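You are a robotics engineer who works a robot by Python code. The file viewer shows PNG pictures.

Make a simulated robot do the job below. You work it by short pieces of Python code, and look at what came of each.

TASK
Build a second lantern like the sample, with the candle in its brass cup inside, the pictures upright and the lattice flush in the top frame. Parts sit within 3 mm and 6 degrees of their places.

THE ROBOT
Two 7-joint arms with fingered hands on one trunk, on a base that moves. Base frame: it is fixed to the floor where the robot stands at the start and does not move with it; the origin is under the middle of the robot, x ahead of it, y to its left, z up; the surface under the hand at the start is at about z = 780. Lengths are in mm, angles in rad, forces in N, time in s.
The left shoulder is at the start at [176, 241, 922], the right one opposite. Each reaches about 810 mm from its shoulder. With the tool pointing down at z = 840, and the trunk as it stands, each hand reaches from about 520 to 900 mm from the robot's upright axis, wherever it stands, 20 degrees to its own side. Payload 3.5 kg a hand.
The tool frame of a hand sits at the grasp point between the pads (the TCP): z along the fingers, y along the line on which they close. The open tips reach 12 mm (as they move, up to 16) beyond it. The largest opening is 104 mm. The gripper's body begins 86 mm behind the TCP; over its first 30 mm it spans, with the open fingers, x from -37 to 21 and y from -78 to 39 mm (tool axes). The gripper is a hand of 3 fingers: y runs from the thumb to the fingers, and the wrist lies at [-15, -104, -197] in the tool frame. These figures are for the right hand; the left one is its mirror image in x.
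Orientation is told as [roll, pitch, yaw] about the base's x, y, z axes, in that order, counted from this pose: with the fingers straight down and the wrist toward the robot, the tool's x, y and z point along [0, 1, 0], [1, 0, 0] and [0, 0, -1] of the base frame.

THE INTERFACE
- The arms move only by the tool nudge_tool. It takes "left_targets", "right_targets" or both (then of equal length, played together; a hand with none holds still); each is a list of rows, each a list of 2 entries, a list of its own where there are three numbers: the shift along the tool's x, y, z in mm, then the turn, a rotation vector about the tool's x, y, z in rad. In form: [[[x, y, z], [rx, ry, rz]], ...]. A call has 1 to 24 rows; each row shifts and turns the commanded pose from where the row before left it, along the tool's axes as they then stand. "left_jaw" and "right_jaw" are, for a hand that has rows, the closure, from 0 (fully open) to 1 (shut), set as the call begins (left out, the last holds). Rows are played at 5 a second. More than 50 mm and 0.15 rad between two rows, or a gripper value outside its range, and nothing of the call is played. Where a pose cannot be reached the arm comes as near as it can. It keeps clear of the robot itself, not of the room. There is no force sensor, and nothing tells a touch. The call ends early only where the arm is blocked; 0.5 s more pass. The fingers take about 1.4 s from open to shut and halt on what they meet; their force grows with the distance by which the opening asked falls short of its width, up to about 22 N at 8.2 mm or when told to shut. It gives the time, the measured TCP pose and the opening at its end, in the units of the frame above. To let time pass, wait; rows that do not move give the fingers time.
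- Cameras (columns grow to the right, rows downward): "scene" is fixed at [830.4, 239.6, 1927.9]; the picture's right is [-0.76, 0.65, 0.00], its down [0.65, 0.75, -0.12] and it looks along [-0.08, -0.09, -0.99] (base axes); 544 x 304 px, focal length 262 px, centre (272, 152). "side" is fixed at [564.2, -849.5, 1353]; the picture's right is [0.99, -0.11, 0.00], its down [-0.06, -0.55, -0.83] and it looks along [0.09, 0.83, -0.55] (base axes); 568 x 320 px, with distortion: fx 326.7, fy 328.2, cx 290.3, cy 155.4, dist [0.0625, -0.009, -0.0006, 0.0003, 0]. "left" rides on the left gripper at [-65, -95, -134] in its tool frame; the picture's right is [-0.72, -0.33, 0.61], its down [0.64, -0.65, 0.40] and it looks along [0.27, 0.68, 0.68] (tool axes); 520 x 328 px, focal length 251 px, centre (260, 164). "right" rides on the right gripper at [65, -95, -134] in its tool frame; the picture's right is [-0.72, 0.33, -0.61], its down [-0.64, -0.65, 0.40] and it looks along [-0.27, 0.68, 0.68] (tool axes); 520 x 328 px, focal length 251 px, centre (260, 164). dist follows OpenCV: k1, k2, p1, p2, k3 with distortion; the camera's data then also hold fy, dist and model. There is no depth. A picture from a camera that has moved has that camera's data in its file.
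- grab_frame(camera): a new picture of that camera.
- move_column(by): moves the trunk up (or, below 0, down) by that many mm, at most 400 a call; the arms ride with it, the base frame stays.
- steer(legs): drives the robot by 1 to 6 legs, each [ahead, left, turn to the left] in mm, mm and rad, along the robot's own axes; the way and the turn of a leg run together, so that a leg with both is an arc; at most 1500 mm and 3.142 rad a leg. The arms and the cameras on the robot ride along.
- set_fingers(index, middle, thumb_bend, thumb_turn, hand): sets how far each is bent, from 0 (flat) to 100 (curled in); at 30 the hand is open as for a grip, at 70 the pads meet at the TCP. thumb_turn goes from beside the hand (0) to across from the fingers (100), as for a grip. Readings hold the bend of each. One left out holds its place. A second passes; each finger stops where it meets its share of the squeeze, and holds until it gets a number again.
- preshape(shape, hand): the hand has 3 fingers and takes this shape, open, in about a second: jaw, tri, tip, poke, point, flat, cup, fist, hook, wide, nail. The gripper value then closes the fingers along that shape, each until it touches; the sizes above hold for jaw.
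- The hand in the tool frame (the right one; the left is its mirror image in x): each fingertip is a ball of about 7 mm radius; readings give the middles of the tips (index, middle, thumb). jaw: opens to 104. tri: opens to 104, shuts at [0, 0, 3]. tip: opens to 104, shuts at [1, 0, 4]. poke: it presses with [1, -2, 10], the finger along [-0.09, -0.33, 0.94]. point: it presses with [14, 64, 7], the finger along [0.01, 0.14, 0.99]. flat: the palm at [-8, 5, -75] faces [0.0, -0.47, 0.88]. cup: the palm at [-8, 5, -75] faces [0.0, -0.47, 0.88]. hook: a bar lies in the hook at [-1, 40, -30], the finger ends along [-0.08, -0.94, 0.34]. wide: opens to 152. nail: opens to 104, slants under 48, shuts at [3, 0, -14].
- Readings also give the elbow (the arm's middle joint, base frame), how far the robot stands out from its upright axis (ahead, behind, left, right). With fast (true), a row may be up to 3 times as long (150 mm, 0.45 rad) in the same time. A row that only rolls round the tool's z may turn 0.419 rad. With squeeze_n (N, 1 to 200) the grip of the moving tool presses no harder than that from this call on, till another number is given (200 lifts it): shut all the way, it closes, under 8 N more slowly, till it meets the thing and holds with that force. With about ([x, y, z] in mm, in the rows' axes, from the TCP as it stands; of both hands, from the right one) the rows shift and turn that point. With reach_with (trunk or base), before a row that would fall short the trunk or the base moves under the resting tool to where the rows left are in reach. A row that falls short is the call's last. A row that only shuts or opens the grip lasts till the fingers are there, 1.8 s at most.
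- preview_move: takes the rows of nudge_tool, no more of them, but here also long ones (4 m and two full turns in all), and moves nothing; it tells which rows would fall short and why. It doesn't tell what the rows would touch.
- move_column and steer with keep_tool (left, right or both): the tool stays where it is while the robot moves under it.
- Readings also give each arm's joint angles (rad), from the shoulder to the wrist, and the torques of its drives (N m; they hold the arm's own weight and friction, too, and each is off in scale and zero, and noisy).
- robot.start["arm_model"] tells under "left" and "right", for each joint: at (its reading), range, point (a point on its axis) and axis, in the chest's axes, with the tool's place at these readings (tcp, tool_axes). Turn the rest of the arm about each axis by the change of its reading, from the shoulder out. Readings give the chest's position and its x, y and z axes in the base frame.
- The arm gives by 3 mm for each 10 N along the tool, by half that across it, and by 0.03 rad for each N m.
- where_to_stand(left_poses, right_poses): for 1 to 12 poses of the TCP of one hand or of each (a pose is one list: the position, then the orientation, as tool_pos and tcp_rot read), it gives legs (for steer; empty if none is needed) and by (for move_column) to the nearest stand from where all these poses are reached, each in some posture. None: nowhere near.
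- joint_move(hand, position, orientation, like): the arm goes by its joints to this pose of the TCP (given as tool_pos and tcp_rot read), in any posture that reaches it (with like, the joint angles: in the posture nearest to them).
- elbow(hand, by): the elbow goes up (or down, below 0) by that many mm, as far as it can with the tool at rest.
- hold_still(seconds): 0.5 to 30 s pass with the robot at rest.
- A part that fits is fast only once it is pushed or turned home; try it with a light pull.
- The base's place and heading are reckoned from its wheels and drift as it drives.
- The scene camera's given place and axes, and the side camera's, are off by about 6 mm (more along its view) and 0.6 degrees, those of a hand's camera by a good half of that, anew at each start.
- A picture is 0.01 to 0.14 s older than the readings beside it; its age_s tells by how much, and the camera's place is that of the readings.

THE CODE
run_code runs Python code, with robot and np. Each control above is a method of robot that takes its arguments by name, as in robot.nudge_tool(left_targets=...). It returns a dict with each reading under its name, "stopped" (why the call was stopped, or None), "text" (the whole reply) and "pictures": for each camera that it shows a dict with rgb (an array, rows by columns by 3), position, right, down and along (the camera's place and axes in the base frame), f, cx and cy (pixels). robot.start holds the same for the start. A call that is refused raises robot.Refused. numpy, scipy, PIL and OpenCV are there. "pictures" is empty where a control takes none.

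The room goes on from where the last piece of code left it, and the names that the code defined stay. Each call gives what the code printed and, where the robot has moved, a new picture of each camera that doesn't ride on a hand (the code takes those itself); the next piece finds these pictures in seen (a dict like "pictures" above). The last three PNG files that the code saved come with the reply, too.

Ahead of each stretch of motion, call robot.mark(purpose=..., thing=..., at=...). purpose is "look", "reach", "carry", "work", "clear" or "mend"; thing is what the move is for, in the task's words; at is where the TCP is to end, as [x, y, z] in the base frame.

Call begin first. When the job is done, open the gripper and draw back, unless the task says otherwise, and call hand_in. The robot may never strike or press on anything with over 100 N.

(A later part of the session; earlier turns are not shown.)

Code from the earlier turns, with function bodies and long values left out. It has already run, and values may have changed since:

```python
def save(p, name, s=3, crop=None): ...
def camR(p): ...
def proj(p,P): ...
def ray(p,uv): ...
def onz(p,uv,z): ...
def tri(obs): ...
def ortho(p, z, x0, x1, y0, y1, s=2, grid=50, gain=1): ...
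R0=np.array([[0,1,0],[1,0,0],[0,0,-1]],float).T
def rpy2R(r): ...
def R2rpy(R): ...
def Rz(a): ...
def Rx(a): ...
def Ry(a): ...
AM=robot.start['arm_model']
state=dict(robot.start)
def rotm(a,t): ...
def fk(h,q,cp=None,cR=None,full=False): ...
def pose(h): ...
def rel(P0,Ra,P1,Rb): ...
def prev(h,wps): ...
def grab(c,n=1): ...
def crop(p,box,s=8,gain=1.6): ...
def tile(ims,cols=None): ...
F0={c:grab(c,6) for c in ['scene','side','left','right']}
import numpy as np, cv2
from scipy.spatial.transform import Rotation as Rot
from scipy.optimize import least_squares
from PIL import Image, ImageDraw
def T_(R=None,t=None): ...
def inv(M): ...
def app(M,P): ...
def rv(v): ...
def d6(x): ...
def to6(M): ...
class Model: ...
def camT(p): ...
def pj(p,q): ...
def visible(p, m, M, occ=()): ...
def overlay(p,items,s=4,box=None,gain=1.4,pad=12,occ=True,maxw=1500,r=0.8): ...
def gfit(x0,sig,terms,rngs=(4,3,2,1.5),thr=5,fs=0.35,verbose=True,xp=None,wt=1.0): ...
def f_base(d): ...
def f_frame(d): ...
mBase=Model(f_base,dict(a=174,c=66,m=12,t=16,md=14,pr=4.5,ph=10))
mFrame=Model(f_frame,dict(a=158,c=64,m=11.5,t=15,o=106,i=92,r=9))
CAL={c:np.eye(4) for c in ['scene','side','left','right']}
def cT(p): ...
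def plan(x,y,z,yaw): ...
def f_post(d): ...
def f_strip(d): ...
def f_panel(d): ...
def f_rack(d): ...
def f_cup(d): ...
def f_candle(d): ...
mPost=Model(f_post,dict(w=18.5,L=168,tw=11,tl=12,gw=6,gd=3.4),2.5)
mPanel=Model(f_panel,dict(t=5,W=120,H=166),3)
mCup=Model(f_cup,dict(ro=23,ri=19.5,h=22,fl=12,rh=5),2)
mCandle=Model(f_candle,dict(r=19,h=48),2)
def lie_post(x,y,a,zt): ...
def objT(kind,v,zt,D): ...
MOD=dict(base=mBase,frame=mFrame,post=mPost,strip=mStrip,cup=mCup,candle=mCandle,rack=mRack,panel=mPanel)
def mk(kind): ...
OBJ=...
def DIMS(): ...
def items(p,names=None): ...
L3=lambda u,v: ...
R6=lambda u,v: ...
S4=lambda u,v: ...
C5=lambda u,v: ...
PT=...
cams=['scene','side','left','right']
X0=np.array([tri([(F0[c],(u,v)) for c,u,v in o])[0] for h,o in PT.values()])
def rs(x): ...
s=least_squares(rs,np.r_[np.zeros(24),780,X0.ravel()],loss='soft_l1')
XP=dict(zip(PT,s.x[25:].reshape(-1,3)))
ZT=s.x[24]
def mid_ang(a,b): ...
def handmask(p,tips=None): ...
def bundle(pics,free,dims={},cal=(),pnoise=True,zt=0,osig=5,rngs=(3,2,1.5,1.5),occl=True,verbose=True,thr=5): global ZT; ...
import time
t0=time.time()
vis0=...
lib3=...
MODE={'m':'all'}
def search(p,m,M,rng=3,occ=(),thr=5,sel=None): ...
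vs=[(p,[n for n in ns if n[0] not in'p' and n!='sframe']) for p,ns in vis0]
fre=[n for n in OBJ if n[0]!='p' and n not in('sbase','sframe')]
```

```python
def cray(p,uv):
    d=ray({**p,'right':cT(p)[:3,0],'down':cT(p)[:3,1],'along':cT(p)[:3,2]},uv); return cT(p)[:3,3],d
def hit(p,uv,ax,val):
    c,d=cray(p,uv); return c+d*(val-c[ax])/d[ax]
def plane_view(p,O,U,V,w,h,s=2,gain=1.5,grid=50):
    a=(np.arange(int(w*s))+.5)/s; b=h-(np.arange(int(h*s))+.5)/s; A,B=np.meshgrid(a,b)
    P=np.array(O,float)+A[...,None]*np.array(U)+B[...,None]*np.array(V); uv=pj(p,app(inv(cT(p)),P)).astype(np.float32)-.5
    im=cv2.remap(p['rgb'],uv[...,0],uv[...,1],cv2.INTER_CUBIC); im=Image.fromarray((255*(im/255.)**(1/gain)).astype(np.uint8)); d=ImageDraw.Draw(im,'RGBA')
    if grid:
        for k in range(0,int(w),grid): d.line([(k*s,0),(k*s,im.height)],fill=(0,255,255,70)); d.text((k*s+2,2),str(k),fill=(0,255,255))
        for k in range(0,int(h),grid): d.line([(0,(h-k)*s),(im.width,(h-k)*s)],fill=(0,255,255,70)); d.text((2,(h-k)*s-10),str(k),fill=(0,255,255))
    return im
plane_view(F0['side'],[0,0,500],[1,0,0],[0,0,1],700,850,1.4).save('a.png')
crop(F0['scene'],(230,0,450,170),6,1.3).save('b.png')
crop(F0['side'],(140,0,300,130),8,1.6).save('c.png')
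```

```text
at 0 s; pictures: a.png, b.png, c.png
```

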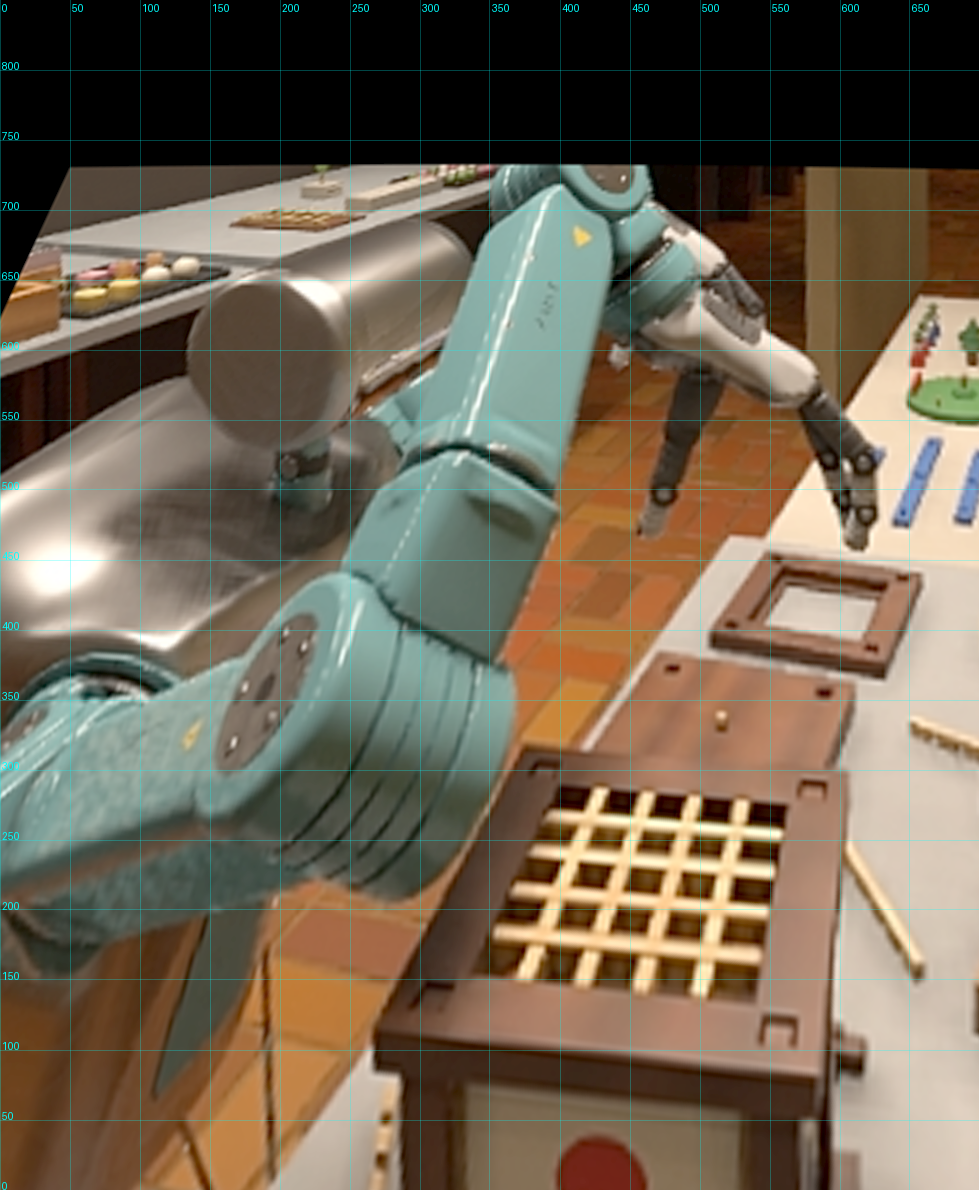

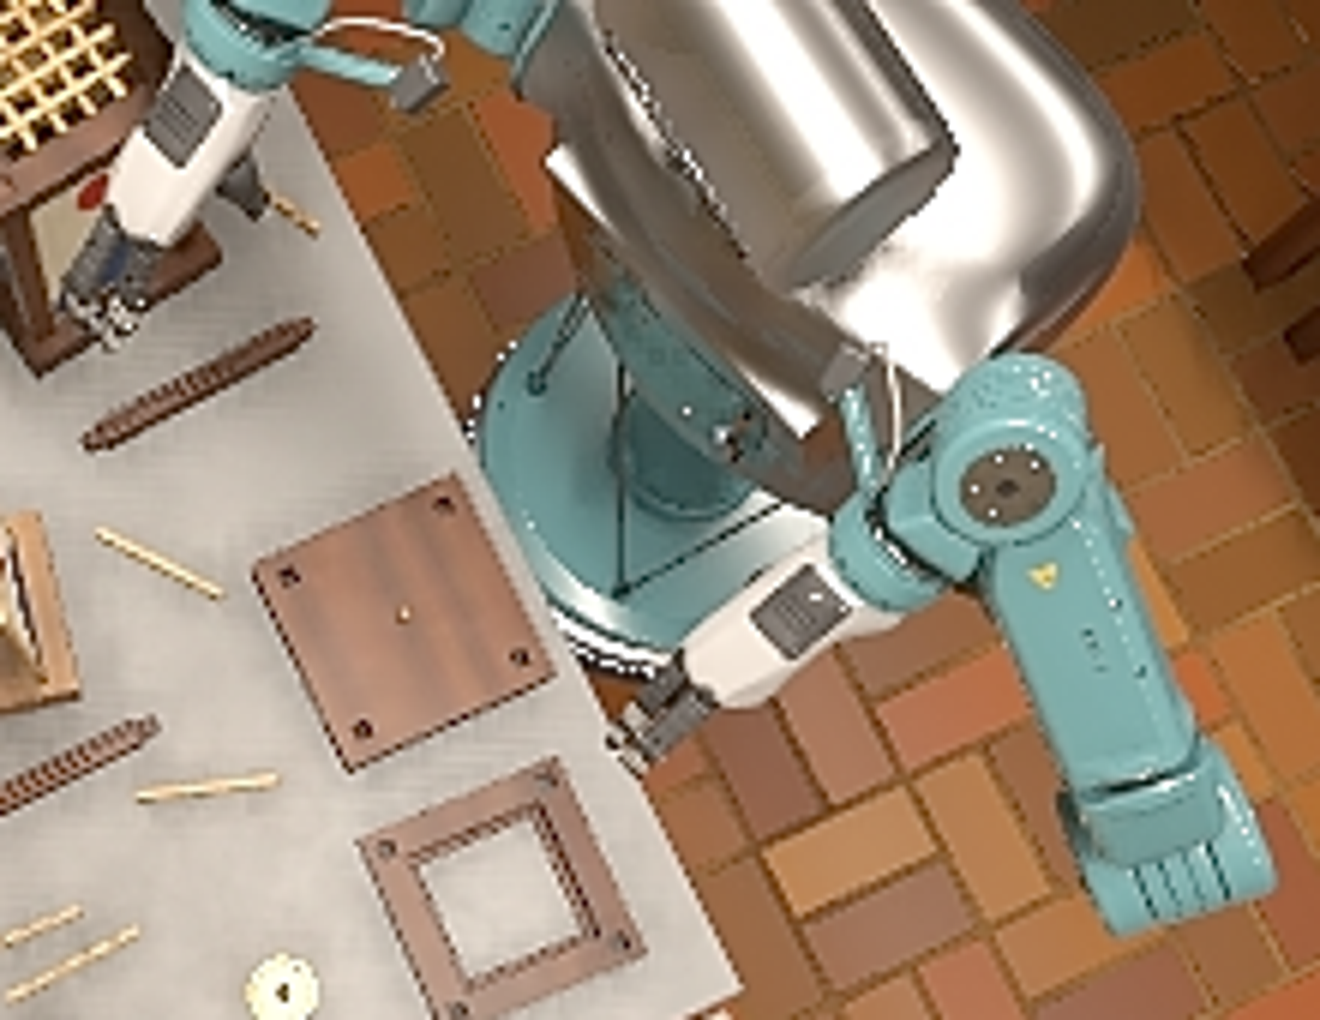

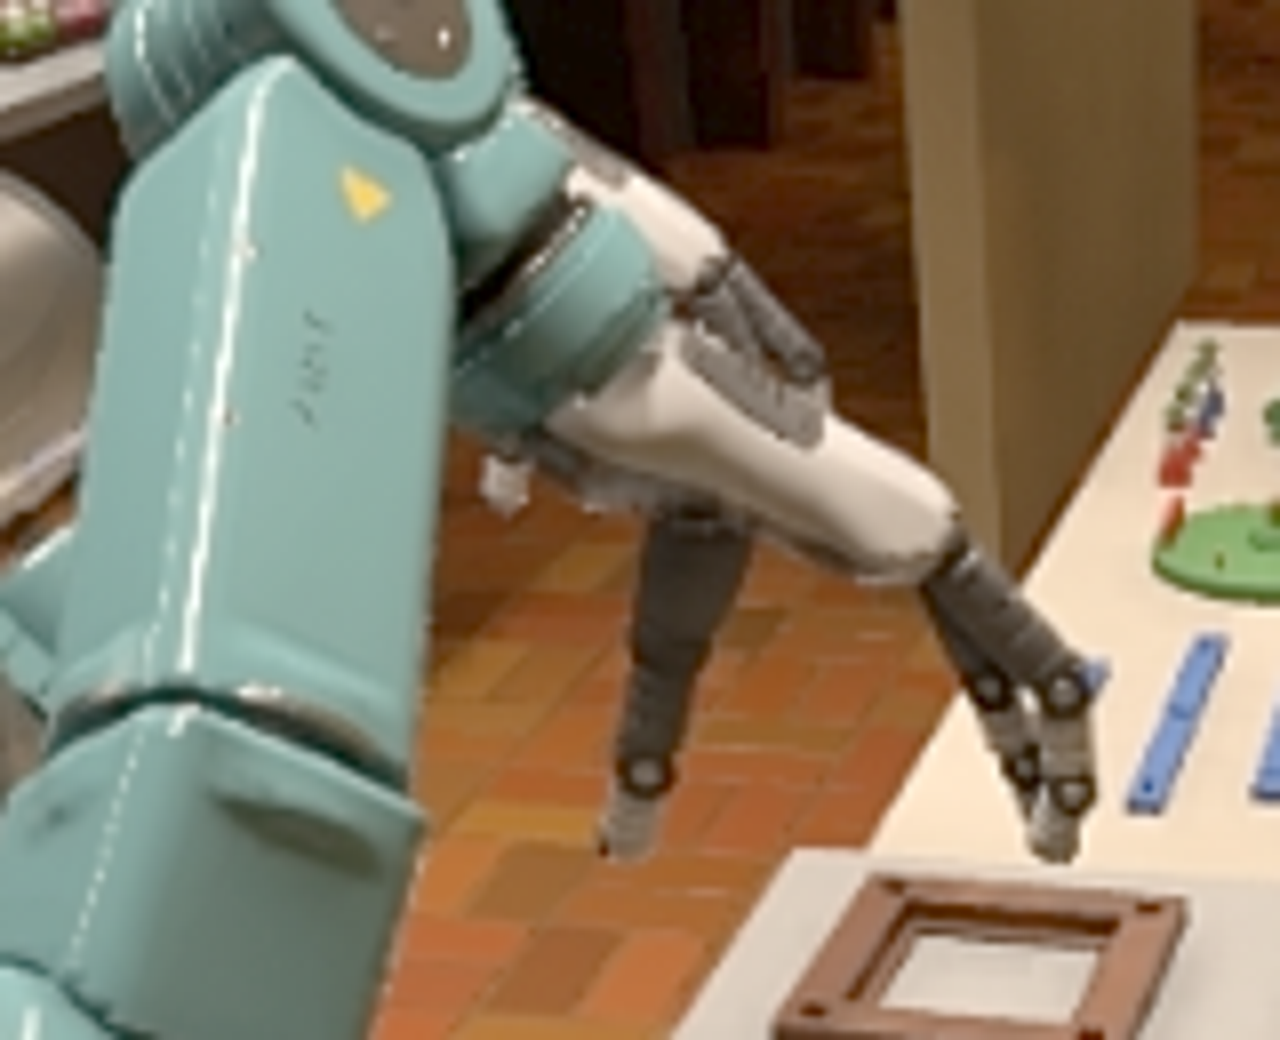

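```python
LF=plan(513.3,38.4,0,-15.5)     # lantern frame (a ahead, b left)
for n,(k,v) in OBJ.items(): print(n,app(inv(LF),[v[0],v[1],0])[:2].round(0),round(v[2]+15.5,1),end=' | ')
LIM={h:np.array(AM[h]['range']) for h in AM}
def ik(h,Tg,q0,cp=None,cR=None,it=40,nullw=0.3):
    q=np.array(q0,float); lo,hi=LIM[h].T
    for i in range(it):
        P,T,pts,ax=fk(h,q,cp,cR,True)
        e=np.r_[(Tg[:3,3]-P)/300,Rot.from_matrix(Tg[:3,:3]@T.T).as_rotvec()]
        J=np.vstack([np.cross(ax,P-pts).T/300,ax.T]); n=np.linalg.norm(e)
        if n>.4: e*=.4/n
        Jp=J.T@np.linalg.inv(J@J.T+2e-4*np.eye(6))
        g=(np.exp(-(q-lo)/.2)-np.exp(-(hi-q)/.2))*nullw*(i<it-6)
        q=np.clip(q+Jp@e+(np.eye(7)-Jp@J)@g,lo,hi)
    P,T,pts,ax=fk(h,q,cp,cR,True)
    err=np.linalg.norm(Tg[:3,3]-P)+300*Rot.from_matrix(Tg[:3,:3]@T.T).magnitude()
    return q,err,np.minimum(q-lo,hi-q),pts
CP0=np.array(robot.start['chest position']);CR0=np.array(robot.start['chest axes']).T
QN={'left':np.array([1.6,.7,-.9,1.6,1.0,-1.0,.5]),'right':np.array([1.6,.7,-.9,1.6,1.0,-1.0,.5])}
def best(h,Tg,cp,cR,seeds=None):
    out=[]
    for s in (seeds or [robot.start[h+'_joint angles'],QN[h],[1.0,.4,-.3,1.5,0,0,0],[1.2,.8,-.8,1.8,-1,1,1.5]]):
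        q,e,m,pts=ik(h,Tg,s,cp,cR); out.append((e>2,-m.min() if e<=2 else e,q,e,m,pts))
    out.sort(key=lambda o:o[:2]); return out[0][2:]
def dirv(a): return np.array([np.cos(np.radians(a)),np.sin(np.radians(a)),0])
def Rdown(yaw): return Rz(yaw)@R0
def Rside(h,az,tilt=0):
    z=dirv(az); x=np.array([0,0,1.])*(1 if h=='right' else -1); R=np.c_[x,np.cross(z,x),z]
    return rv(np.radians(tilt)*np.cross([0,0,1.],z))@R
def test(stand,poses,cp=CP0,cR=CR0):
    S=plan(stand[0],stand[1],0,stand[2]); print('stand',stand)
    for name,h,p,R in poses:
        q,e,m,pts=best(h,T_(R,p),app(S,cp),S[:3,:3]@cR)
        print('  %-10s %-5s err %5.0f marg %.2f j%d'%(name,h,e,m.min(),m.argmin()+1),q,'elb',pts[3].round(0))
c=63.7
PL=[('FLfromR','right',[c,c,930],Rside('right',90)),('FRnearR','right',[c,-c,930],Rside('right',0)),('FLnearR','right',[c,c,930],Rside('right',0)),('NLfromR','right',[-c,c,930],Rside('right',90)),('NRfromR','right',[-c,-c,930],Rside('right',90)),
('FRfromL','left',[c,-c,930],Rside('left',-90)),('NRfromL','left',[-c,-c,930],Rside('left',-90)),('NLfromL','left',[-c,c,930],Rside('left',-90)),('FLnearL','left',[c,c,930],Rside('left',0)),('FRnearL','left',[c,-c,930],Rside('left',0)),('NLnearL','left',[-c,c,930],Rside('left',0)),
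('cupL','left',[0,0,820],Rdown(-45)),('cupR','right',[0,0,820],Rdown(45))]
print()
for st in [(-420,0,0),(-500,0,0),(-600,0,0)]: test(st,PL)
```

```text
base [-0.  0.] 0.0 | frame [ 23. 215.] -2.0 | A [451. 127.] -90.1 | B [293. 311.] -4.2 | C [294.  -4.] 2.0 | D [  59. -232.] 4.3 | s1 [324. 128.] 3.2 | s2 [356.  92.] -2.0 | s3 [182.  51.] -18.3 | s4 [ 143. -117.] -53.0 | s5 [ 398. -279.] 9.9 | s6 [ 322. -377.] -86.2 | s7 [ 244. -374.] -64.3 | s8 [ -51. -354.] -63.5 | cup [195. 211.] 15.5 | candle [364. 190.] 15.5 | rack [ 320. -138.] -11.6 | p1 [ 252. -123.] -11.4 | p2 [ 294. -132.] -9.3 | p3 [ 342. -141.] -10.6 | p4 [ 389. -152.] -10.8 | sbase [  99. -388.] 9.5 | sframe [  98. -388.] 8.9 | 
stand (-420, 0, 0)
  FLfromR    right err    14 marg 0.00 j4 [ 0.97  0.16 -0.62  2.51  0.42 -1.18  1.84] elb [ -75. -271.  673.]
  FRnearR    right err     0 marg 0.00 j2 [ 0.78 -0.4  -1.17  2.25 -1.77 -1.81  1.93] elb [-149.  -98.  673.]
  FLnearR    right err   136 marg 0.00 j2 [ 0.96 -0.4  -1.27  1.75 -1.7  -2.01  2.14] elb [-107.  -97.  693.]
  NLfromR    right err   407 marg 0.00 j4 [ 0.5   0.17 -0.96  2.51 -0.04 -1.41  1.71] elb [-213. -267.  622.]
  NRfromR    right err   481 marg 0.00 j2 [ 1.75  2.57 -1.37  2.51  0.62  0.44  2.54] elb [-471. -428.  993.]
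  FRfromL    left  err    13 marg 0.00 j4 [ 0.97  0.15 -0.62  2.51  0.42 -1.18  1.84] elb [-75. 271. 673.]
  NRfromL    left  err   405 marg 0.00 j4 [ 0.51  0.16 -0.96  2.51 -0.04 -1.41  1.71] elb [-212.  267.  622.]
  NLfromL    left  err   483 marg 0.00 j2 [ 1.75  2.57 -1.36  2.51  0.64  0.44  2.53] elb [-471.  429.  992.]
  FLnearL    left  err     0 marg 0.00 j2 [ 0.78 -0.4  -1.17  2.25 -1.77 -1.81  1.93] elb [-149.   99.  673.]
  FRnearL    left  err   136 marg 0.00 j2 [ 0.96 -0.4  -1.27  1.75 -1.7  -2.01  2.14] elb [-107.   98.  693.]
  NLnearL    left  err     8 marg 0.00 j2 [-0.63 -0.4  -1.57  2.33  0.42  1.14 -0.5 ] elb [-480.   96.  798.]
  cupL       left  err     0 marg 0.08 j4 [ 2.3   0.46 -1.39  2.43  1.35 -1.37  1.27] elb [  27.  349. 1003.]
  cupR       right err     0 marg 0.08 j4 [ 2.18  0.44 -1.29  2.43  1.32 -1.47  1.24] elb [  36. -343.  975.]
stand (-500, 0, 0)
  FLfromR    right err     0 marg 0.26 j4 [ 1.49  0.58 -1.02  2.25  0.37 -0.71  2.42] elb [ -88. -385.  800.]
  FRnearR    right err     0 marg 0.07 j2 [ 0.97 -0.33 -0.96  2.1  -1.5  -1.81  2.06] elb [-173. -120.  689.]
  FLnearR    right err    97 marg 0.00 j2 [ 1.2  -0.4  -1.12  1.59 -1.41 -2.01  2.31] elb [-133.  -99.  735.]
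  NLfromR    right err   136 marg 0.00 j4 [ 0.9   0.14 -0.7   2.51  0.3  -1.29  1.89] elb [-174. -265.  661.]
  NRfromR    right err   224 marg 0.00 j4 [ 0.56  0.44  0.05  2.51  1.05 -1.11  1.64] elb [-268. -371.  655.]
  FRfromL    left  err     0 marg 0.27 j4 [ 1.06  0.16 -0.53  2.25  0.6  -1.01  1.7 ] elb [-132.  274.  691.]
  NRfromL    left  err   135 marg 0.00 j4 [ 0.9   0.14 -0.7   2.51  0.29 -1.29  1.89] elb [-174.  265.  661.]
  NLfromL    left  err   225 marg 0.00 j4 [ 0.56  0.44  0.05  2.51  1.05 -1.12  1.64] elb [-268.  370.  655.]
  FLnearL    left  err     0 marg 0.07 j2 [ 0.97 -0.33 -0.96  2.1  -1.51 -1.81  2.06] elb [-173.  120.  689.]
  FRnearL    left  err    98 marg 0.00 j2 [ 1.2  -0.4  -1.12  1.59 -1.41 -2.01  2.31] elb [-133.   99.  735.]
  NLnearL    left  err    18 marg 0.00 j2 [ 0.63 -0.4  -1.33  2.31 -1.95 -1.78  1.89] elb [-272.   97.  661.]
  cupL       left  err     0 marg 0.33 j4 [ 2.2   0.5  -1.4   2.19  1.33 -1.3   0.97] elb [-51. 361. 976.]
  cupR       right err     0 marg 0.33 j4 [ 2.02  0.46 -1.21  2.19  1.25 -1.48  0.92] elb [ -42. -350.  930.]
stand (-600, 0, 0)
  FLfromR    right err     0 marg 0.68 j4 [ 1.56  0.49 -1.    1.84  0.7  -0.47  2.06] elb [-169. -360.  811.]
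  FRnearR    right err     0 marg 0.15 j2 [ 1.19 -0.25 -0.82  1.81 -1.22 -1.77  2.28] elb [-216. -146.  723.]
  FLnearR    right err    62 marg 0.00 j2 [ 1.47 -0.4  -1.04  1.28 -1.04 -1.98  2.59] elb [-189. -100.  794.]
  NLfromR    right err     0 marg 0.16 j4 [ 1.44  0.57 -1.    2.35  0.33 -0.8   2.43] elb [-192. -382.  789.]
  NRfromR    right err     0 marg 0.08 j4 [ 1.45  1.14 -0.96  2.43  0.56 -0.35  2.46] elb [-292. -505.  857.]
  FRfromL    left  err     0 marg 0.68 j4 [ 1.35  0.32 -0.7   1.84  0.82 -0.66  1.69] elb [-182.  317.  757.]
  NRfromL    left  err     0 marg 0.16 j4 [ 1.03  0.16 -0.55  2.35  0.54 -1.07  1.75] elb [-241.  274.  684.]
  NLfromL    left  err     0 marg 0.08 j4 [ 0.87  0.43 -0.12  2.43  1.07 -1.04  1.54] elb [-286.  363.  682.]
  FLnearL    left  err     0 marg 0.15 j2 [ 1.19 -0.25 -0.82  1.81 -1.22 -1.77  2.28] elb [-216.  146.  724.]
  FRnearL    left  err    63 marg 0.00 j2 [ 1.47 -0.4  -1.04  1.28 -1.04 -1.98  2.59] elb [-188.  100.  794.]
  NLnearL    left  err     0 marg 0.05 j2 [ 0.91 -0.36 -1.03  2.16 -1.59 -1.82  2.01] elb [-291.  113.  683.]
  cupL       left  err     0 marg 0.71 j4 [ 2.13  0.45 -1.39  1.81  1.36 -1.23  0.62] elb [-143.  346.  959.]
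  cupR       right err     0 marg 0.71 j4 [ 2.11  0.45 -1.36  1.81  1.34 -1.26  0.62] elb [-141. -345.  952.]
at 0 s; pictures: none, as the robot has not moved
```

```python
P,R=pose('right')
im1=plane_view(F0['side'],[P[0]-150,P[1],P[2]-20],[1,0,0],[0,0,1],240,220,4,grid=20)
im2=plane_view(F0['side'],[0,-150,550],[1,0,0],[0,0,1],450,600,1.5,gain=1.8)
tile([im1,im2]).save('a.png')
def ortho2(p,z,x0,x1,y0,y1,s=2): return plane_view(p,[x0,y1,z],[0,-1,0],[1,0,0],y1-y0,x1-x0,s,gain=1.3)
tile([ortho2(F0['scene'],z,0,500,-300,300,1.25) for z in(950,800)]).save('b.png')
```

```text
at 0 s; pictures: a.png, b.png
```

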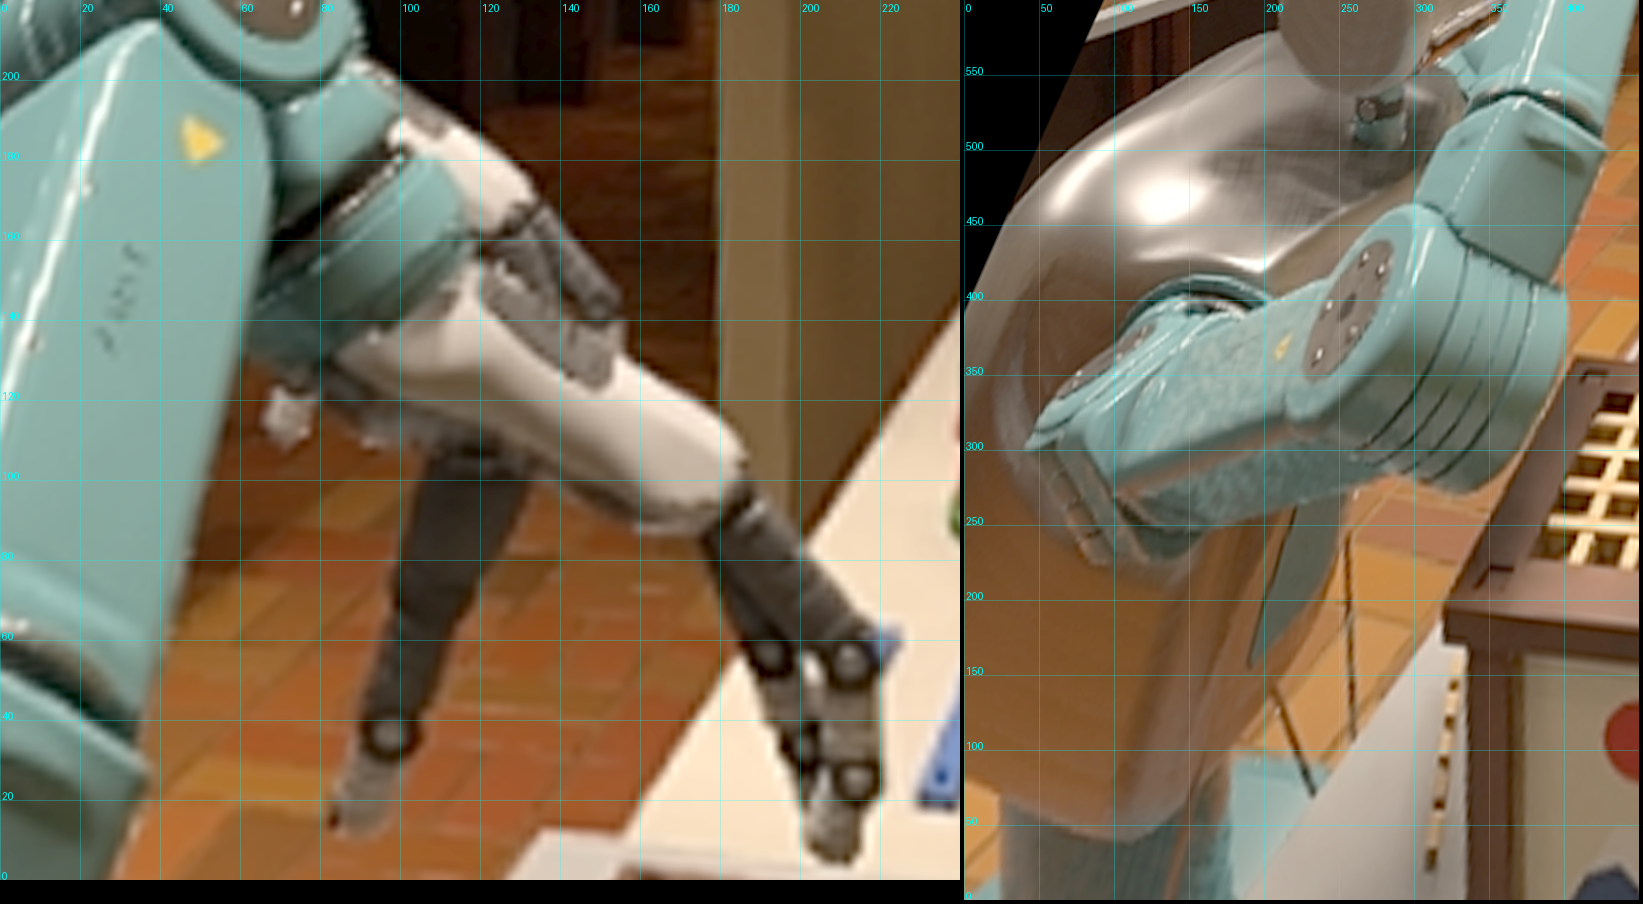

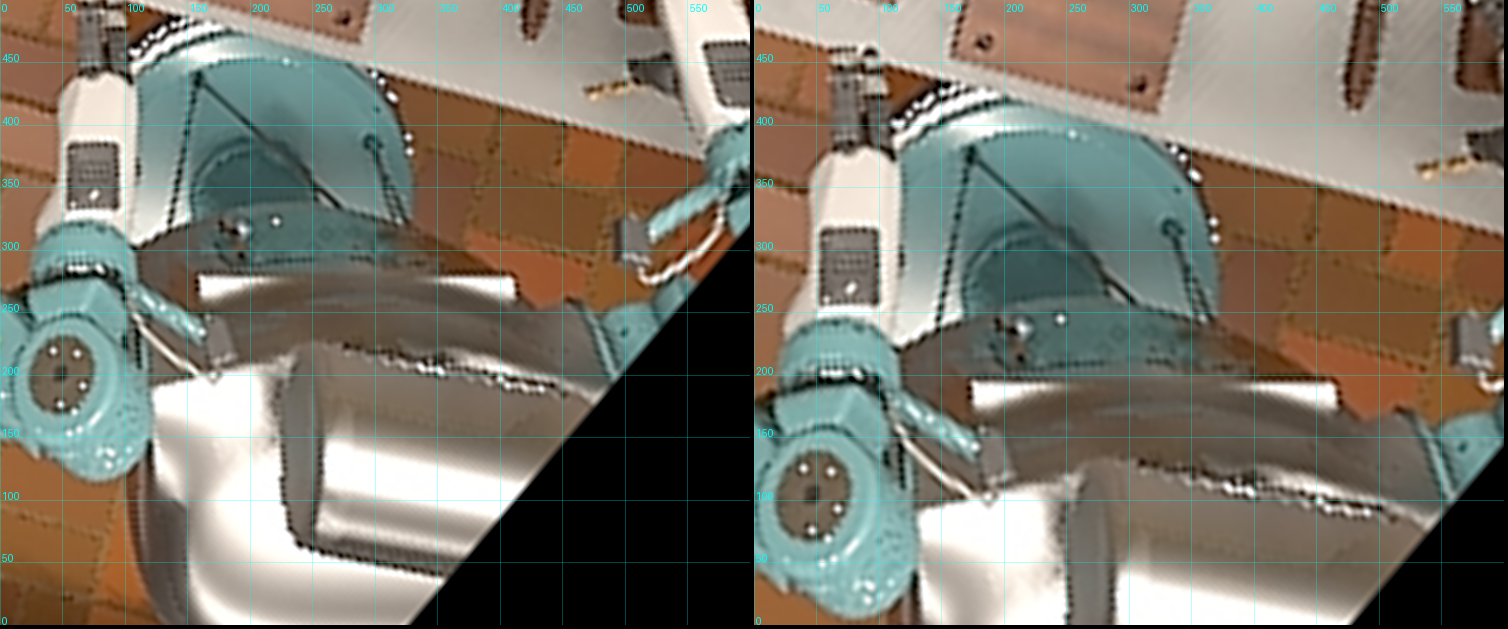

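```python
def chest_clear(st):  # a-coordinate of the chest's foremost point at table height / at post-top height
    S=plan(st[0],st[1],0,st[2]); lo=app(S,[[255,0,0],[240,130,0],[240,-130,0],[200,170,0],[200,-170,0]])[:,0].max(); hi=app(S,[[300,0,0],[290,130,0],[290,-130,0],[250,175,0],[250,-175,0]])[:,0].max(); return round(lo),round(hi)
def pitch(R,deg): return R@Rx(-deg)   # fingers swing toward +y (hand flatter)
print(pitch(R0,10)[:,2])
PL1=[('cup','left',[195,211,797],Rdown(-20)),('cupP','left',[0,0,820],Rdown(-60)),('cupP2','left',[0,0,820],Rdown(-90)),('candle','left',[364,190,812],Rdown(-10)),('candleP','left',[0,0,845],Rdown(-60)),
('A','left',[451,127,797],Rdown(0)),('B','left',[280,311,797],Rdown(-94)),('C','left',[280,-4,797],Rdown(-88)),('Cr','right',[280,-4,797],Rdown(-88)),('D','right',[80,-230,797],Rdown(-86))]
for st in [(-440,0,-10),(-430,40,-20),(-420,100,-30),(-420,150,-40)]: test(st,PL1); print(chest_clear(st))
```

```text
[ 0.17  0.   -0.98]
stand (-440, 0, -10)
  cup        left  err     0 marg 0.41 j4 [ 1.4   1.16 -0.56  2.1   1.2  -1.52  0.56] elb [-56. 451. 863.]
  cupP       left  err     0 marg 0.00 j4 [ 2.17  0.81 -1.27  2.51  1.46 -1.31  0.9 ] elb [ 31. 364. 964.]
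  cupP2      left  err     0 marg 0.16 j4 [ 1.86  0.78 -0.99  2.35  1.7  -1.34  0.18] elb [ 36. 358. 900.]
  candle     left  err     0 marg 0.77 j6 [ 2.09  0.82 -1.38  1.3   1.25 -1.24  0.5 ] elb [ 32. 365. 943.]
  candleP    left  err     0 marg 0.04 j4 [ 2.22  0.8  -1.21  2.47  1.56 -1.34  0.88] elb [ 30. 361. 977.]
  A          left  err     0 marg 0.37 j4 [ 1.96  0.13 -0.34  0.41  0.24 -1.26  0.19] elb [ 77. 183. 931.]
  B          left  err     0 marg 0.26 j6 [ 2.21  0.83 -1.68  0.6   2.27 -1.74 -1.61] elb [ 28. 368. 961.]
  C          left  err     0 marg 0.70 j6 [ 2.07  0.46 -1.39  1.04  1.96 -1.31 -0.8 ] elb [ 71. 266. 942.]
  Cr         right err   333 marg 0.00 j6 [ 2.31 -0.12 -1.88  1.01 -1.74  2.01 -1.23] elb [ -15. -255.  996.]
  D          right err     0 marg 0.28 j6 [ 2.67  0.23 -2.07  1.83  1.85 -1.73  2.68] elb [ -73. -354. 1092.]
(-181, -132)
stand (-430, 40, -20)
  cup        left  err     0 marg 0.25 j4 [ 0.66  1.44  0.15  2.27  1.29 -1.43  0.68] elb [-47. 476. 894.]
  cupP       left  err    71 marg 0.00 j4 [ 2.03  0.87 -1.05  2.51  1.46 -1.51  1.07] elb [ 91. 335. 938.]
  cupP2      left  err     0 marg 0.02 j4 [ 1.8   0.9  -0.87  2.49  1.68 -1.39  0.36] elb [ 85. 346. 895.]
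  candle     left  err     0 marg 0.71 j6 [ 2.09  1.11 -1.38  1.55  1.22 -1.29  0.62] elb [ 54. 395. 939.]
  candleP    left  err    43 marg 0.00 j4 [ 2.13  0.86 -1.04  2.51  1.56 -1.51  1.06] elb [ 90. 333. 960.]
  A          left  err     0 marg 0.77 j6 [ 2.1   0.7  -1.44  0.99  1.13 -1.24  0.67] elb [110. 283. 945.]
  B          left  err     0 marg 0.41 j5 [-0.51  1.95  0.88  1.04  2.46 -1.55 -1.52] elb [ 23. 420. 984.]
  C          left  err     0 marg 0.71 j6 [ 2.01  0.75 -1.29  1.34  1.86 -1.29 -0.62] elb [106. 299. 926.]
  Cr         right err   201 marg 0.03 j6 [ 2.4  -0.31 -1.73  1.06  1.56 -1.98  2.49] elb [ -61. -225. 1020.]
  D          right err     0 marg 0.29 j6 [ 2.63  0.09 -2.01  1.69  1.79 -1.72  2.54] elb [-106. -336. 1083.]
(-160, -113)
stand (-420, 100, -30)
  cup        left  err     0 marg 0.11 j4 [ 0.06  1.29  0.87  2.41  1.25 -1.61  0.75] elb [ -6. 480. 857.]
  cupP       left  err   103 marg 0.00 j4 [ 2.15  0.91 -1.14  2.51  1.46 -1.54  1.27] elb [139. 312. 959.]
  cupP2      left  err    31 marg 0.00 j4 [ 1.78  0.95 -0.82  2.51  1.62 -1.44  0.55] elb [135. 326. 895.]
  candle     left  err     0 marg 0.66 j6 [ 2.1   1.34 -1.37  1.73  1.2  -1.35  0.74] elb [ 80. 421. 935.]
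  candleP    left  err    72 marg 0.00 j4 [ 2.24  0.89 -1.12  2.51  1.57 -1.54  1.26] elb [136. 310. 980.]
  A          left  err     0 marg 0.70 j6 [ 2.11  0.95 -1.46  1.24  1.09 -1.31  0.83] elb [138. 321. 943.]
  B          left  err     0 marg 0.37 j6 [ 2.01  1.54 -1.31  1.31  2.14 -1.64 -1.26] elb [ 34. 463. 930.]
  C          left  err     0 marg 0.75 j6 [ 1.97  0.96 -1.26  1.52  1.81 -1.26 -0.47] elb [138. 323. 921.]
  Cr         right err   333 marg 0.02 j2 [ 2.27 -0.38 -1.85  0.52  1.44 -1.96  1.9 ] elb [ -91. -209.  979.]
  D          right err     0 marg 0.31 j6 [ 2.56 -0.   -1.97  1.54  1.69 -1.7   2.36] elb [-145. -305. 1068.]
(-147, -104)
stand (-420, 150, -40)
  cup        left  err     0 marg 0.04 j4 [-0.35  1.16  1.32  2.47  1.27 -1.65  0.78] elb [  6. 482. 852.]
  cupP       left  err   121 marg 0.00 j4 [ 2.18  1.02 -1.15  2.51  1.48 -1.59  1.36] elb [161. 295. 962.]
  cupP2      left  err    56 marg 0.00 j4 [ 1.72  1.07 -0.72  2.51  1.61 -1.47  0.63] elb [156. 314. 894.]
  candle     left  err     0 marg 0.62 j6 [ 2.1   1.54 -1.36  1.81  1.19 -1.39  0.78] elb [ 90. 428. 931.]
  candleP    left  err    88 marg 0.00 j4 [ 2.29  1.   -1.14  2.51  1.59 -1.59  1.34] elb [158. 292. 982.]
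  A          left  err     0 marg 0.66 j6 [ 2.12  1.17 -1.46  1.35  1.07 -1.35  0.88] elb [150. 334. 939.]
  B          left  err     0 marg 0.54 j2 [ 0.88  2.02 -0.75  1.41 -0.45  1.32  1.59] elb [  28.  454. 1035.]
  C          left  err     0 marg 0.77 j6 [ 1.96  1.16 -1.25  1.6   1.81 -1.24 -0.41] elb [151. 332. 922.]
  Cr         right err   505 marg 0.00 j2 [ 2.02 -0.4  -1.75  0.23  1.08 -1.59  1.2 ] elb [-143. -208.  917.]
  D          right err     0 marg 0.24 j2 [ 2.45 -0.17 -1.89  1.26  1.55 -1.71  2.12] elb [-184. -262. 1036.]
(-153, -114)
at 0 s; pictures: none, as the robot has not moved
```

```python
from scipy.spatial.transform import Slerp
LOG=[]
def meas(h): P,R=pose(h); return T_(R,P)
CMD={h:meas(h) for h in AM}; JAW={'left':0,'right':0}
DRIFT=np.eye(4)      # world (map) <- odometry frame
def upd(r):
    for k,v in r.items():
        if k not in('pictures',): state[k]=v
    LOG.append({k:v for k,v in r.items() if k!='pictures'})
    if r.get('stopped'): print('STOPPED:',r['stopped'])
    return r
def wmeas(h): return DRIFT@meas(h)
def wcmd(h): return DRIFT@CMD[h]
def L_(p,R): return LF@T_(R,p)            # lantern-frame pose -> world
def loc(T): return inv(LF)@T
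def show(h):
    T=loc(wmeas(h)); e=to6(inv(CMD[h])@meas(h))
    print(h,'at',T[:3,3],'rpy',np.degrees(R2rpy(T[:3,:3])),'err(tool)',e,'open',state[h+'_opening'],'q',np.array(state[h+'_joint angles']),'elb',app(inv(LF)@DRIFT,state[h+'_elbow']).round(0))
def sample(T0,wps,v=38,w=0.12,sm=2.0,n=None):
    Ts=[T0];ts=[0]
    for wp in wps:
        T,vv=(wp if isinstance(wp,tuple) else (wp,v)); d=np.linalg.norm(T[:3,3]-Ts[-1][:3,3]); a=Rot.from_matrix(Ts[-1][:3,:3].T@T[:3,:3]).magnitude()
        Ts.append(T); ts.append(ts[-1]+max(d/vv,a/(w*min(1,max(vv/25,.3))),1e-3))
    ts=np.array(ts); tot=ts[-1]+sm; N=max(1,int(np.ceil(tot-.3))) if n is None else n
    sl=Slerp(ts,Rot.from_matrix([T[:3,:3] for T in Ts])); Ps=np.array([T[:3,3] for T in Ts]); out=[]
    for k in range(1,N+1):
        t=np.clip(k*tot/N-np.linspace(0,sm,11),0,ts[-1]); out.append(T_(sl(t).mean().as_matrix(),[np.interp(t,ts,Ps[:,i]).mean() for i in range(3)]))
    out[-1]=Ts[-1]; return out
HS=np.array([[-8,15,-88,22],[-8,-15,-105,26],[-10,-45,-125,31],[-15,-65,-145,42],[-15,-85,-172,40],[-15,-104,-197,52],[5,-35,-85,18],[67,-101,-140,22],[35,-80,-145,12]],float)
def handsph(h,tips=None):
    S=HS.copy(); 
    if h=='left': S[:,0]*=-1
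    tips=np.array(state[h+'_fingertips'] if tips is None else tips); sg=1 if h=='right' else -1; o=[S]
    for tip,b in zip(tips,[[8*sg,28,-80],[-13*sg,28,-80],[3*sg,-35,-85]]):
        for t in(.25,.5,.75,1): o.append([np.r_[np.array(b)*(1-t)+tip*t+[0,(13 if b[1]>0 else -5)*np.sin(np.pi*t),0],7.5 if t==1 else 10]])
    return np.vstack(o)
OBS={}
def setobs():
    OBS['table']=(LF@T_(None,[203,-200,0]),[306,900,781]); OBS['wall']=(LF@T_(None,[610,0,1000]),[100,2000,1000])
    v=OBJ['sframe'][1]; OBS['sample']=(plan(v[0],v[1],885,v[2]),[85,85,105])
    for n in('p1','p2','p3','p4'):
        v=OBJ[n][1]; OBS[n]=(plan(v[0],v[1],870,v[2]),[5,59,86])
    v=OBJ['rack'][1]; OBS['rack']=(plan(v[0],v[1],796,v[2]),[99,70,15]); OBS['base']=(LF@T_(None,[0,0,793]),[85,85,11])
    v=OBJ['candle'][1]; OBS['candle']=(plan(v[0],v[1],812,0),[18,18,30])
setobs()
def chest(): return app(DRIFT,state['chest position']),DRIFT[:3,:3]@np.array(state['chest axes']).T
def armsph(pts):
    o=[np.r_[pts[3],68]]+[np.r_[pts[3]*(1-t)+pts[5]*t,50] for t in(.25,.5,.75)]+[np.r_[pts[1]*(1-t)+pts[3]*t,55] for t in(.3,.6)]; return np.array(o)
def clear(S,skip=()):
    o={}
    for n,(T,hf) in OBS.items():
        if n in skip: continue
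        q=np.abs(app(inv(T),S[:,:3]))-hf; o[n]=np.linalg.norm(np.maximum(q,0),axis=1)+np.minimum(q.max(1),0)-S[:,3]
    return o
def check(h,Ts,skip=(),q=None,cp=None,cR=None,quiet=False,tips=None):
    if cp is None: cp,cR=chest()
    q=np.array(state[h+'_joint angles'] if q is None else q); H=handsph(h,tips); worst={}; mm=(9,0,0); emax=0; al=[]
    for k,T in enumerate(Ts):
        q,e,m,pts=ik(h,T,q,cp,cR,it=10,nullw=.15); emax=max(emax,e); mm=min(mm,(round(m.min(),2),int(m.argmin()+1),k))
        S=np.vstack([np.c_[app(T,H[:,:3]),H[:,3]],armsph(pts)]); al.append(S)
        for n,d in clear(S,skip).items():
            for nm,dd in(('hand',d[:len(H)]),('arm',d[len(H):])):
                if dd.min()<worst.get((n,nm),(30 if nm=='hand' else 50,))[0]: worst[(n,nm)]=(round(dd.min()),k,int(dd.argmin()))
    if not quiet: print(h,len(Ts),'rows ikerr %.0f'%emax,'margin',mm,'q',q,'elb',app(inv(LF),pts[3]).round(0),worst)
    return q,al
def go(left=None,right=None,lj=None,rj=None,dry=False,v=38,w=.12,sm=2.0,chk=False,skip=(),pad=0,quiet=False,**kw):
    W={h:x for h,x in(('left',left),('right',right)) if x is not None}
    Ts={h:sample(wcmd(h),x,v,w,sm) for h,x in W.items()}; N=max(len(t) for t in Ts.values())
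    Ts={h:sample(wcmd(h),x,v,w,sm,N) for h,x in W.items()}; Ts={h:t+[t[-1]]*pad for h,t in Ts.items()}; N+=pad
    rows={}
    for h,t in Ts.items():
        a=[wcmd(h)]+t; rows[h]=[rel(a[i][:3,3],a[i][:3,:3],a[i+1][:3,3],a[i+1][:3,:3]) for i in range(N)]
    if dry or chk:
        al={h:check(h,t,skip)[1] for h,t in Ts.items()}
        for h in AM:
            if h not in al: al[h]=check(h,[wcmd(h)],quiet=True)[1]*N
        print('arm-arm',min((np.linalg.norm(a[:,None,:3]-b[None,:,:3],axis=2)-a[:,None,3]-b[None,:,3]).min() for a,b in zip(al['left'],al['right'])).round(0))
    if dry:
        idx=list(range(N)) if N<=24 else list(np.linspace(0,N-1,24).round().astype(int)); pr={}
        for h,t in Ts.items():
            a=[wcmd(h)]+[t[i] for i in idx]; pr[h+'_targets']=[rel(a[i][:3,3],a[i][:3,:3],a[i+1][:3,3],a[i+1][:3,:3]) for i in range(len(idx))]
        print(robot.preview_move(**pr)['text'].split('\n'+'left fingertips')[0].split('\n'+'right fingertips')[0]); return
    nc=int(np.ceil(N/24)); cuts=np.linspace(0,N,nc+1).round().astype(int)
    for i0,i1 in zip(cuts[:-1],cuts[1:]):
        a={h+'_targets':rows[h][i0:i1] for h in rows}
        if i0==0:
            if lj is not None: a['left_jaw']=float(lj); JAW['left']=lj
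            if rj is not None: a['right_jaw']=float(rj); JAW['right']=rj
        r=upd(robot.nudge_tool(**a,**kw))
        for h in rows: CMD[h]=inv(DRIFT)@Ts[h][i1-1]
        bad=r.get('stopped') or any(np.linalg.norm(CMD[h][:3,3]-meas(h)[:3,3])>12 for h in rows)
        if bad: print('!!',r['text'][:600]); break
    if not quiet:
        for h in rows: show(h)
    return r
def rstand():
    x,y,a=state['robot x, y, heading']; return DRIFT@plan(x,y,0,np.degrees(a))
def lstand(): T=loc(rstand()); return np.r_[T[:2,3],np.degrees(np.arctan2(T[1,0],T[0,0]))]
def legto(S0,st):
    D=inv(S0)@LF@plan(st[0],st[1],0,st[2]); th=np.arctan2(D[1,0],D[0,0]); d=D[:2,3]
    if abs(th)>1e-4: d=np.linalg.solve(np.array([[np.sin(th),-(1-np.cos(th))],[1-np.cos(th),np.sin(th)]])/th,d)
    return [float(d[0]),float(d[1]),float(th)]
def drive(*sts,**kw):
    S=rstand(); legs=[]
    for st in sts: legs.append(legto(S,st)); S=LF@plan(st[0],st[1],0,st[2])
    r=upd(robot.steer(legs=legs,**kw))
    for h in AM: CMD[h]=meas(h)
    print('stand',lstand(),'t',state['time_s']); return r
def mark(purpose,thing,T): robot.mark(purpose=purpose,thing=thing,at=[float(round(a)) for a in (T[:3,3] if np.ndim(T)==2 else T)])
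def snap(c,n=2):
    p=grab(c,n)
    if c in AM: p['mask']=handmask(p); p['drift']=DRIFT.copy(); p['st']=len(LOG); p['tips']=np.array(state[c+'_fingertips']); p['q']=state[c+'_joint angles']
    return p
def wC(p): return p.get('drift',np.eye(4))@cT(p)@d6(p.get('dn',np.zeros(6)))
def items(p,names=None):
    D=DIMS(); Ci=inv(wC(p)); return [(MOD[mk(k)],Ci@objT(k,v,ZT,D)) for n,(k,v) in OBJ.items() if names is None or n in names]
print(lstand(),legto(rstand(),(-445,0,-10)))
mark('reach','brass cup',[758,189,797])
r=drive((-445,0,-10)); print(r['text'])
show('left');show('right')
```

```text
[-484.34 -174.27   15.33] [47.78866102885784, 173.66683852241627, -0.44205895925855393]
stand [-445.87    2.44  -10.63] t 1.8
time_s: 1.8
left_tool_pos: [602.3, 149.7, 1027.5]
left_tcp_rot: [0.0, 0.0, -0.451]
left_opening: 103.6
left_shape: jaw
left_bend: [30.0, 30.0, 30.0, 97.0]
left_fingertips: [[-5.2, 58.1, 2.7], [10.8, 58.9, 4.1], [-0.8, -58.9, 2.2]]
left_joint angles: [2.628, 0.869, -1.059, 2.025, 1.766, -2.011, 1.192]
left_joint torques: [7.12, -2.95, 2.95, -2.78, -0.45, 0.29, -0.04]
left_elbow: [593.2, 418.7, 1055.2]
right_tool_pos: [502.8, -226.0, 1048.6]
right_tcp_rot: [0.0, -0.001, -0.451]
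right_opening: 103.6
right_shape: jaw
right_bend: [30.0, 30.0, 30.0, 97.0]
right_fingertips: [[6.0, 58.1, 1.9], [-11.0, 58.5, 3.6], [0.1, -59.8, 1.0]]
right_joint angles: [2.557, 0.599, -1.075, 1.719, 1.536, -2.011, 1.087]
right_joint torques: [10.7, -0.28, 5.57, -1.77, -0.42, 0.24, -0.08]
right_elbow: [270.0, -364.1, 1066.5]
trunk travel left (down, up): [-25.0, 729.0]
robot x, y, heading: [84.3, 159.9, -0.456]
stands out: [620.0, 240.0, 527.0, 464.0]
chest position: [228.4, 90.7, 930.3]
chest axes: [[0.8082, -0.3925, -0.4391], [0.4369, 0.8995, 0.0], [0.395, -0.1919, 0.8984]]
left at [  56.02  131.04 1027.5 ] rpy [  0.     0.   -10.34] err(tool) [0. 0. 0. 0. 0. 0.] open 103.6 q [ 2.63  0.87 -1.06  2.02  1.77 -2.01  1.19] elb [ -25.  388. 1055.]
right at [  60.54 -257.59 1048.6 ] rpy [  0.    -0.06 -10.34] err(tool) [0. 0. 0. 0. 0. 0.] open 103.6 q [ 2.56  0.6  -1.07  1.72  1.54 -2.01  1.09] elb [-127. -453. 1066.]
at 2 s; pictures: scene, side
```

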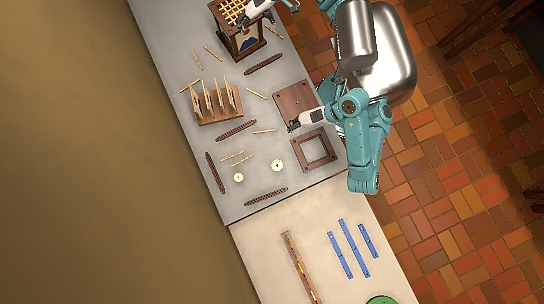

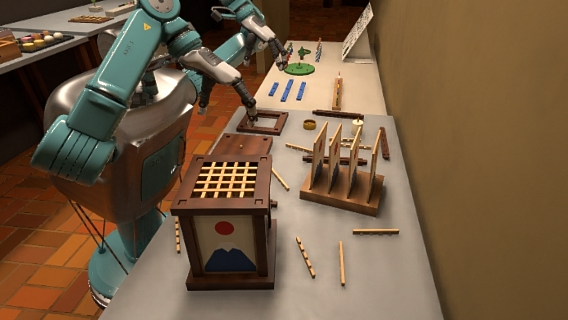

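```python
F1={c:snap(c,4) for c in cams}
overlay(F1['left'],items(F1['left']),3,box=(0,0,520,328)).save('a.png')
overlay(F1['right'],items(F1['right']),3,box=(0,0,520,328)).save('b.png')
for h in AM:
    print(to6(inv(meas(h))@camT(F1[h])), to6(inv(T_(F0[h]['tp'][1],F0[h]['tp'][0]))@camT(F0[h])))
```

```text
[ -62.42  -93.33 -134.2   -38.76  -47.84 -134.3 ] [ -65.37  -95.27 -133.97  -38.81  -47.88 -134.25]
[  65.2   -94.89 -135.09  -38.88   47.87  134.41] [  65.3   -96.13 -133.6   -39.04   48.02  134.24]
at 2 s; pictures: a.png, b.png
```

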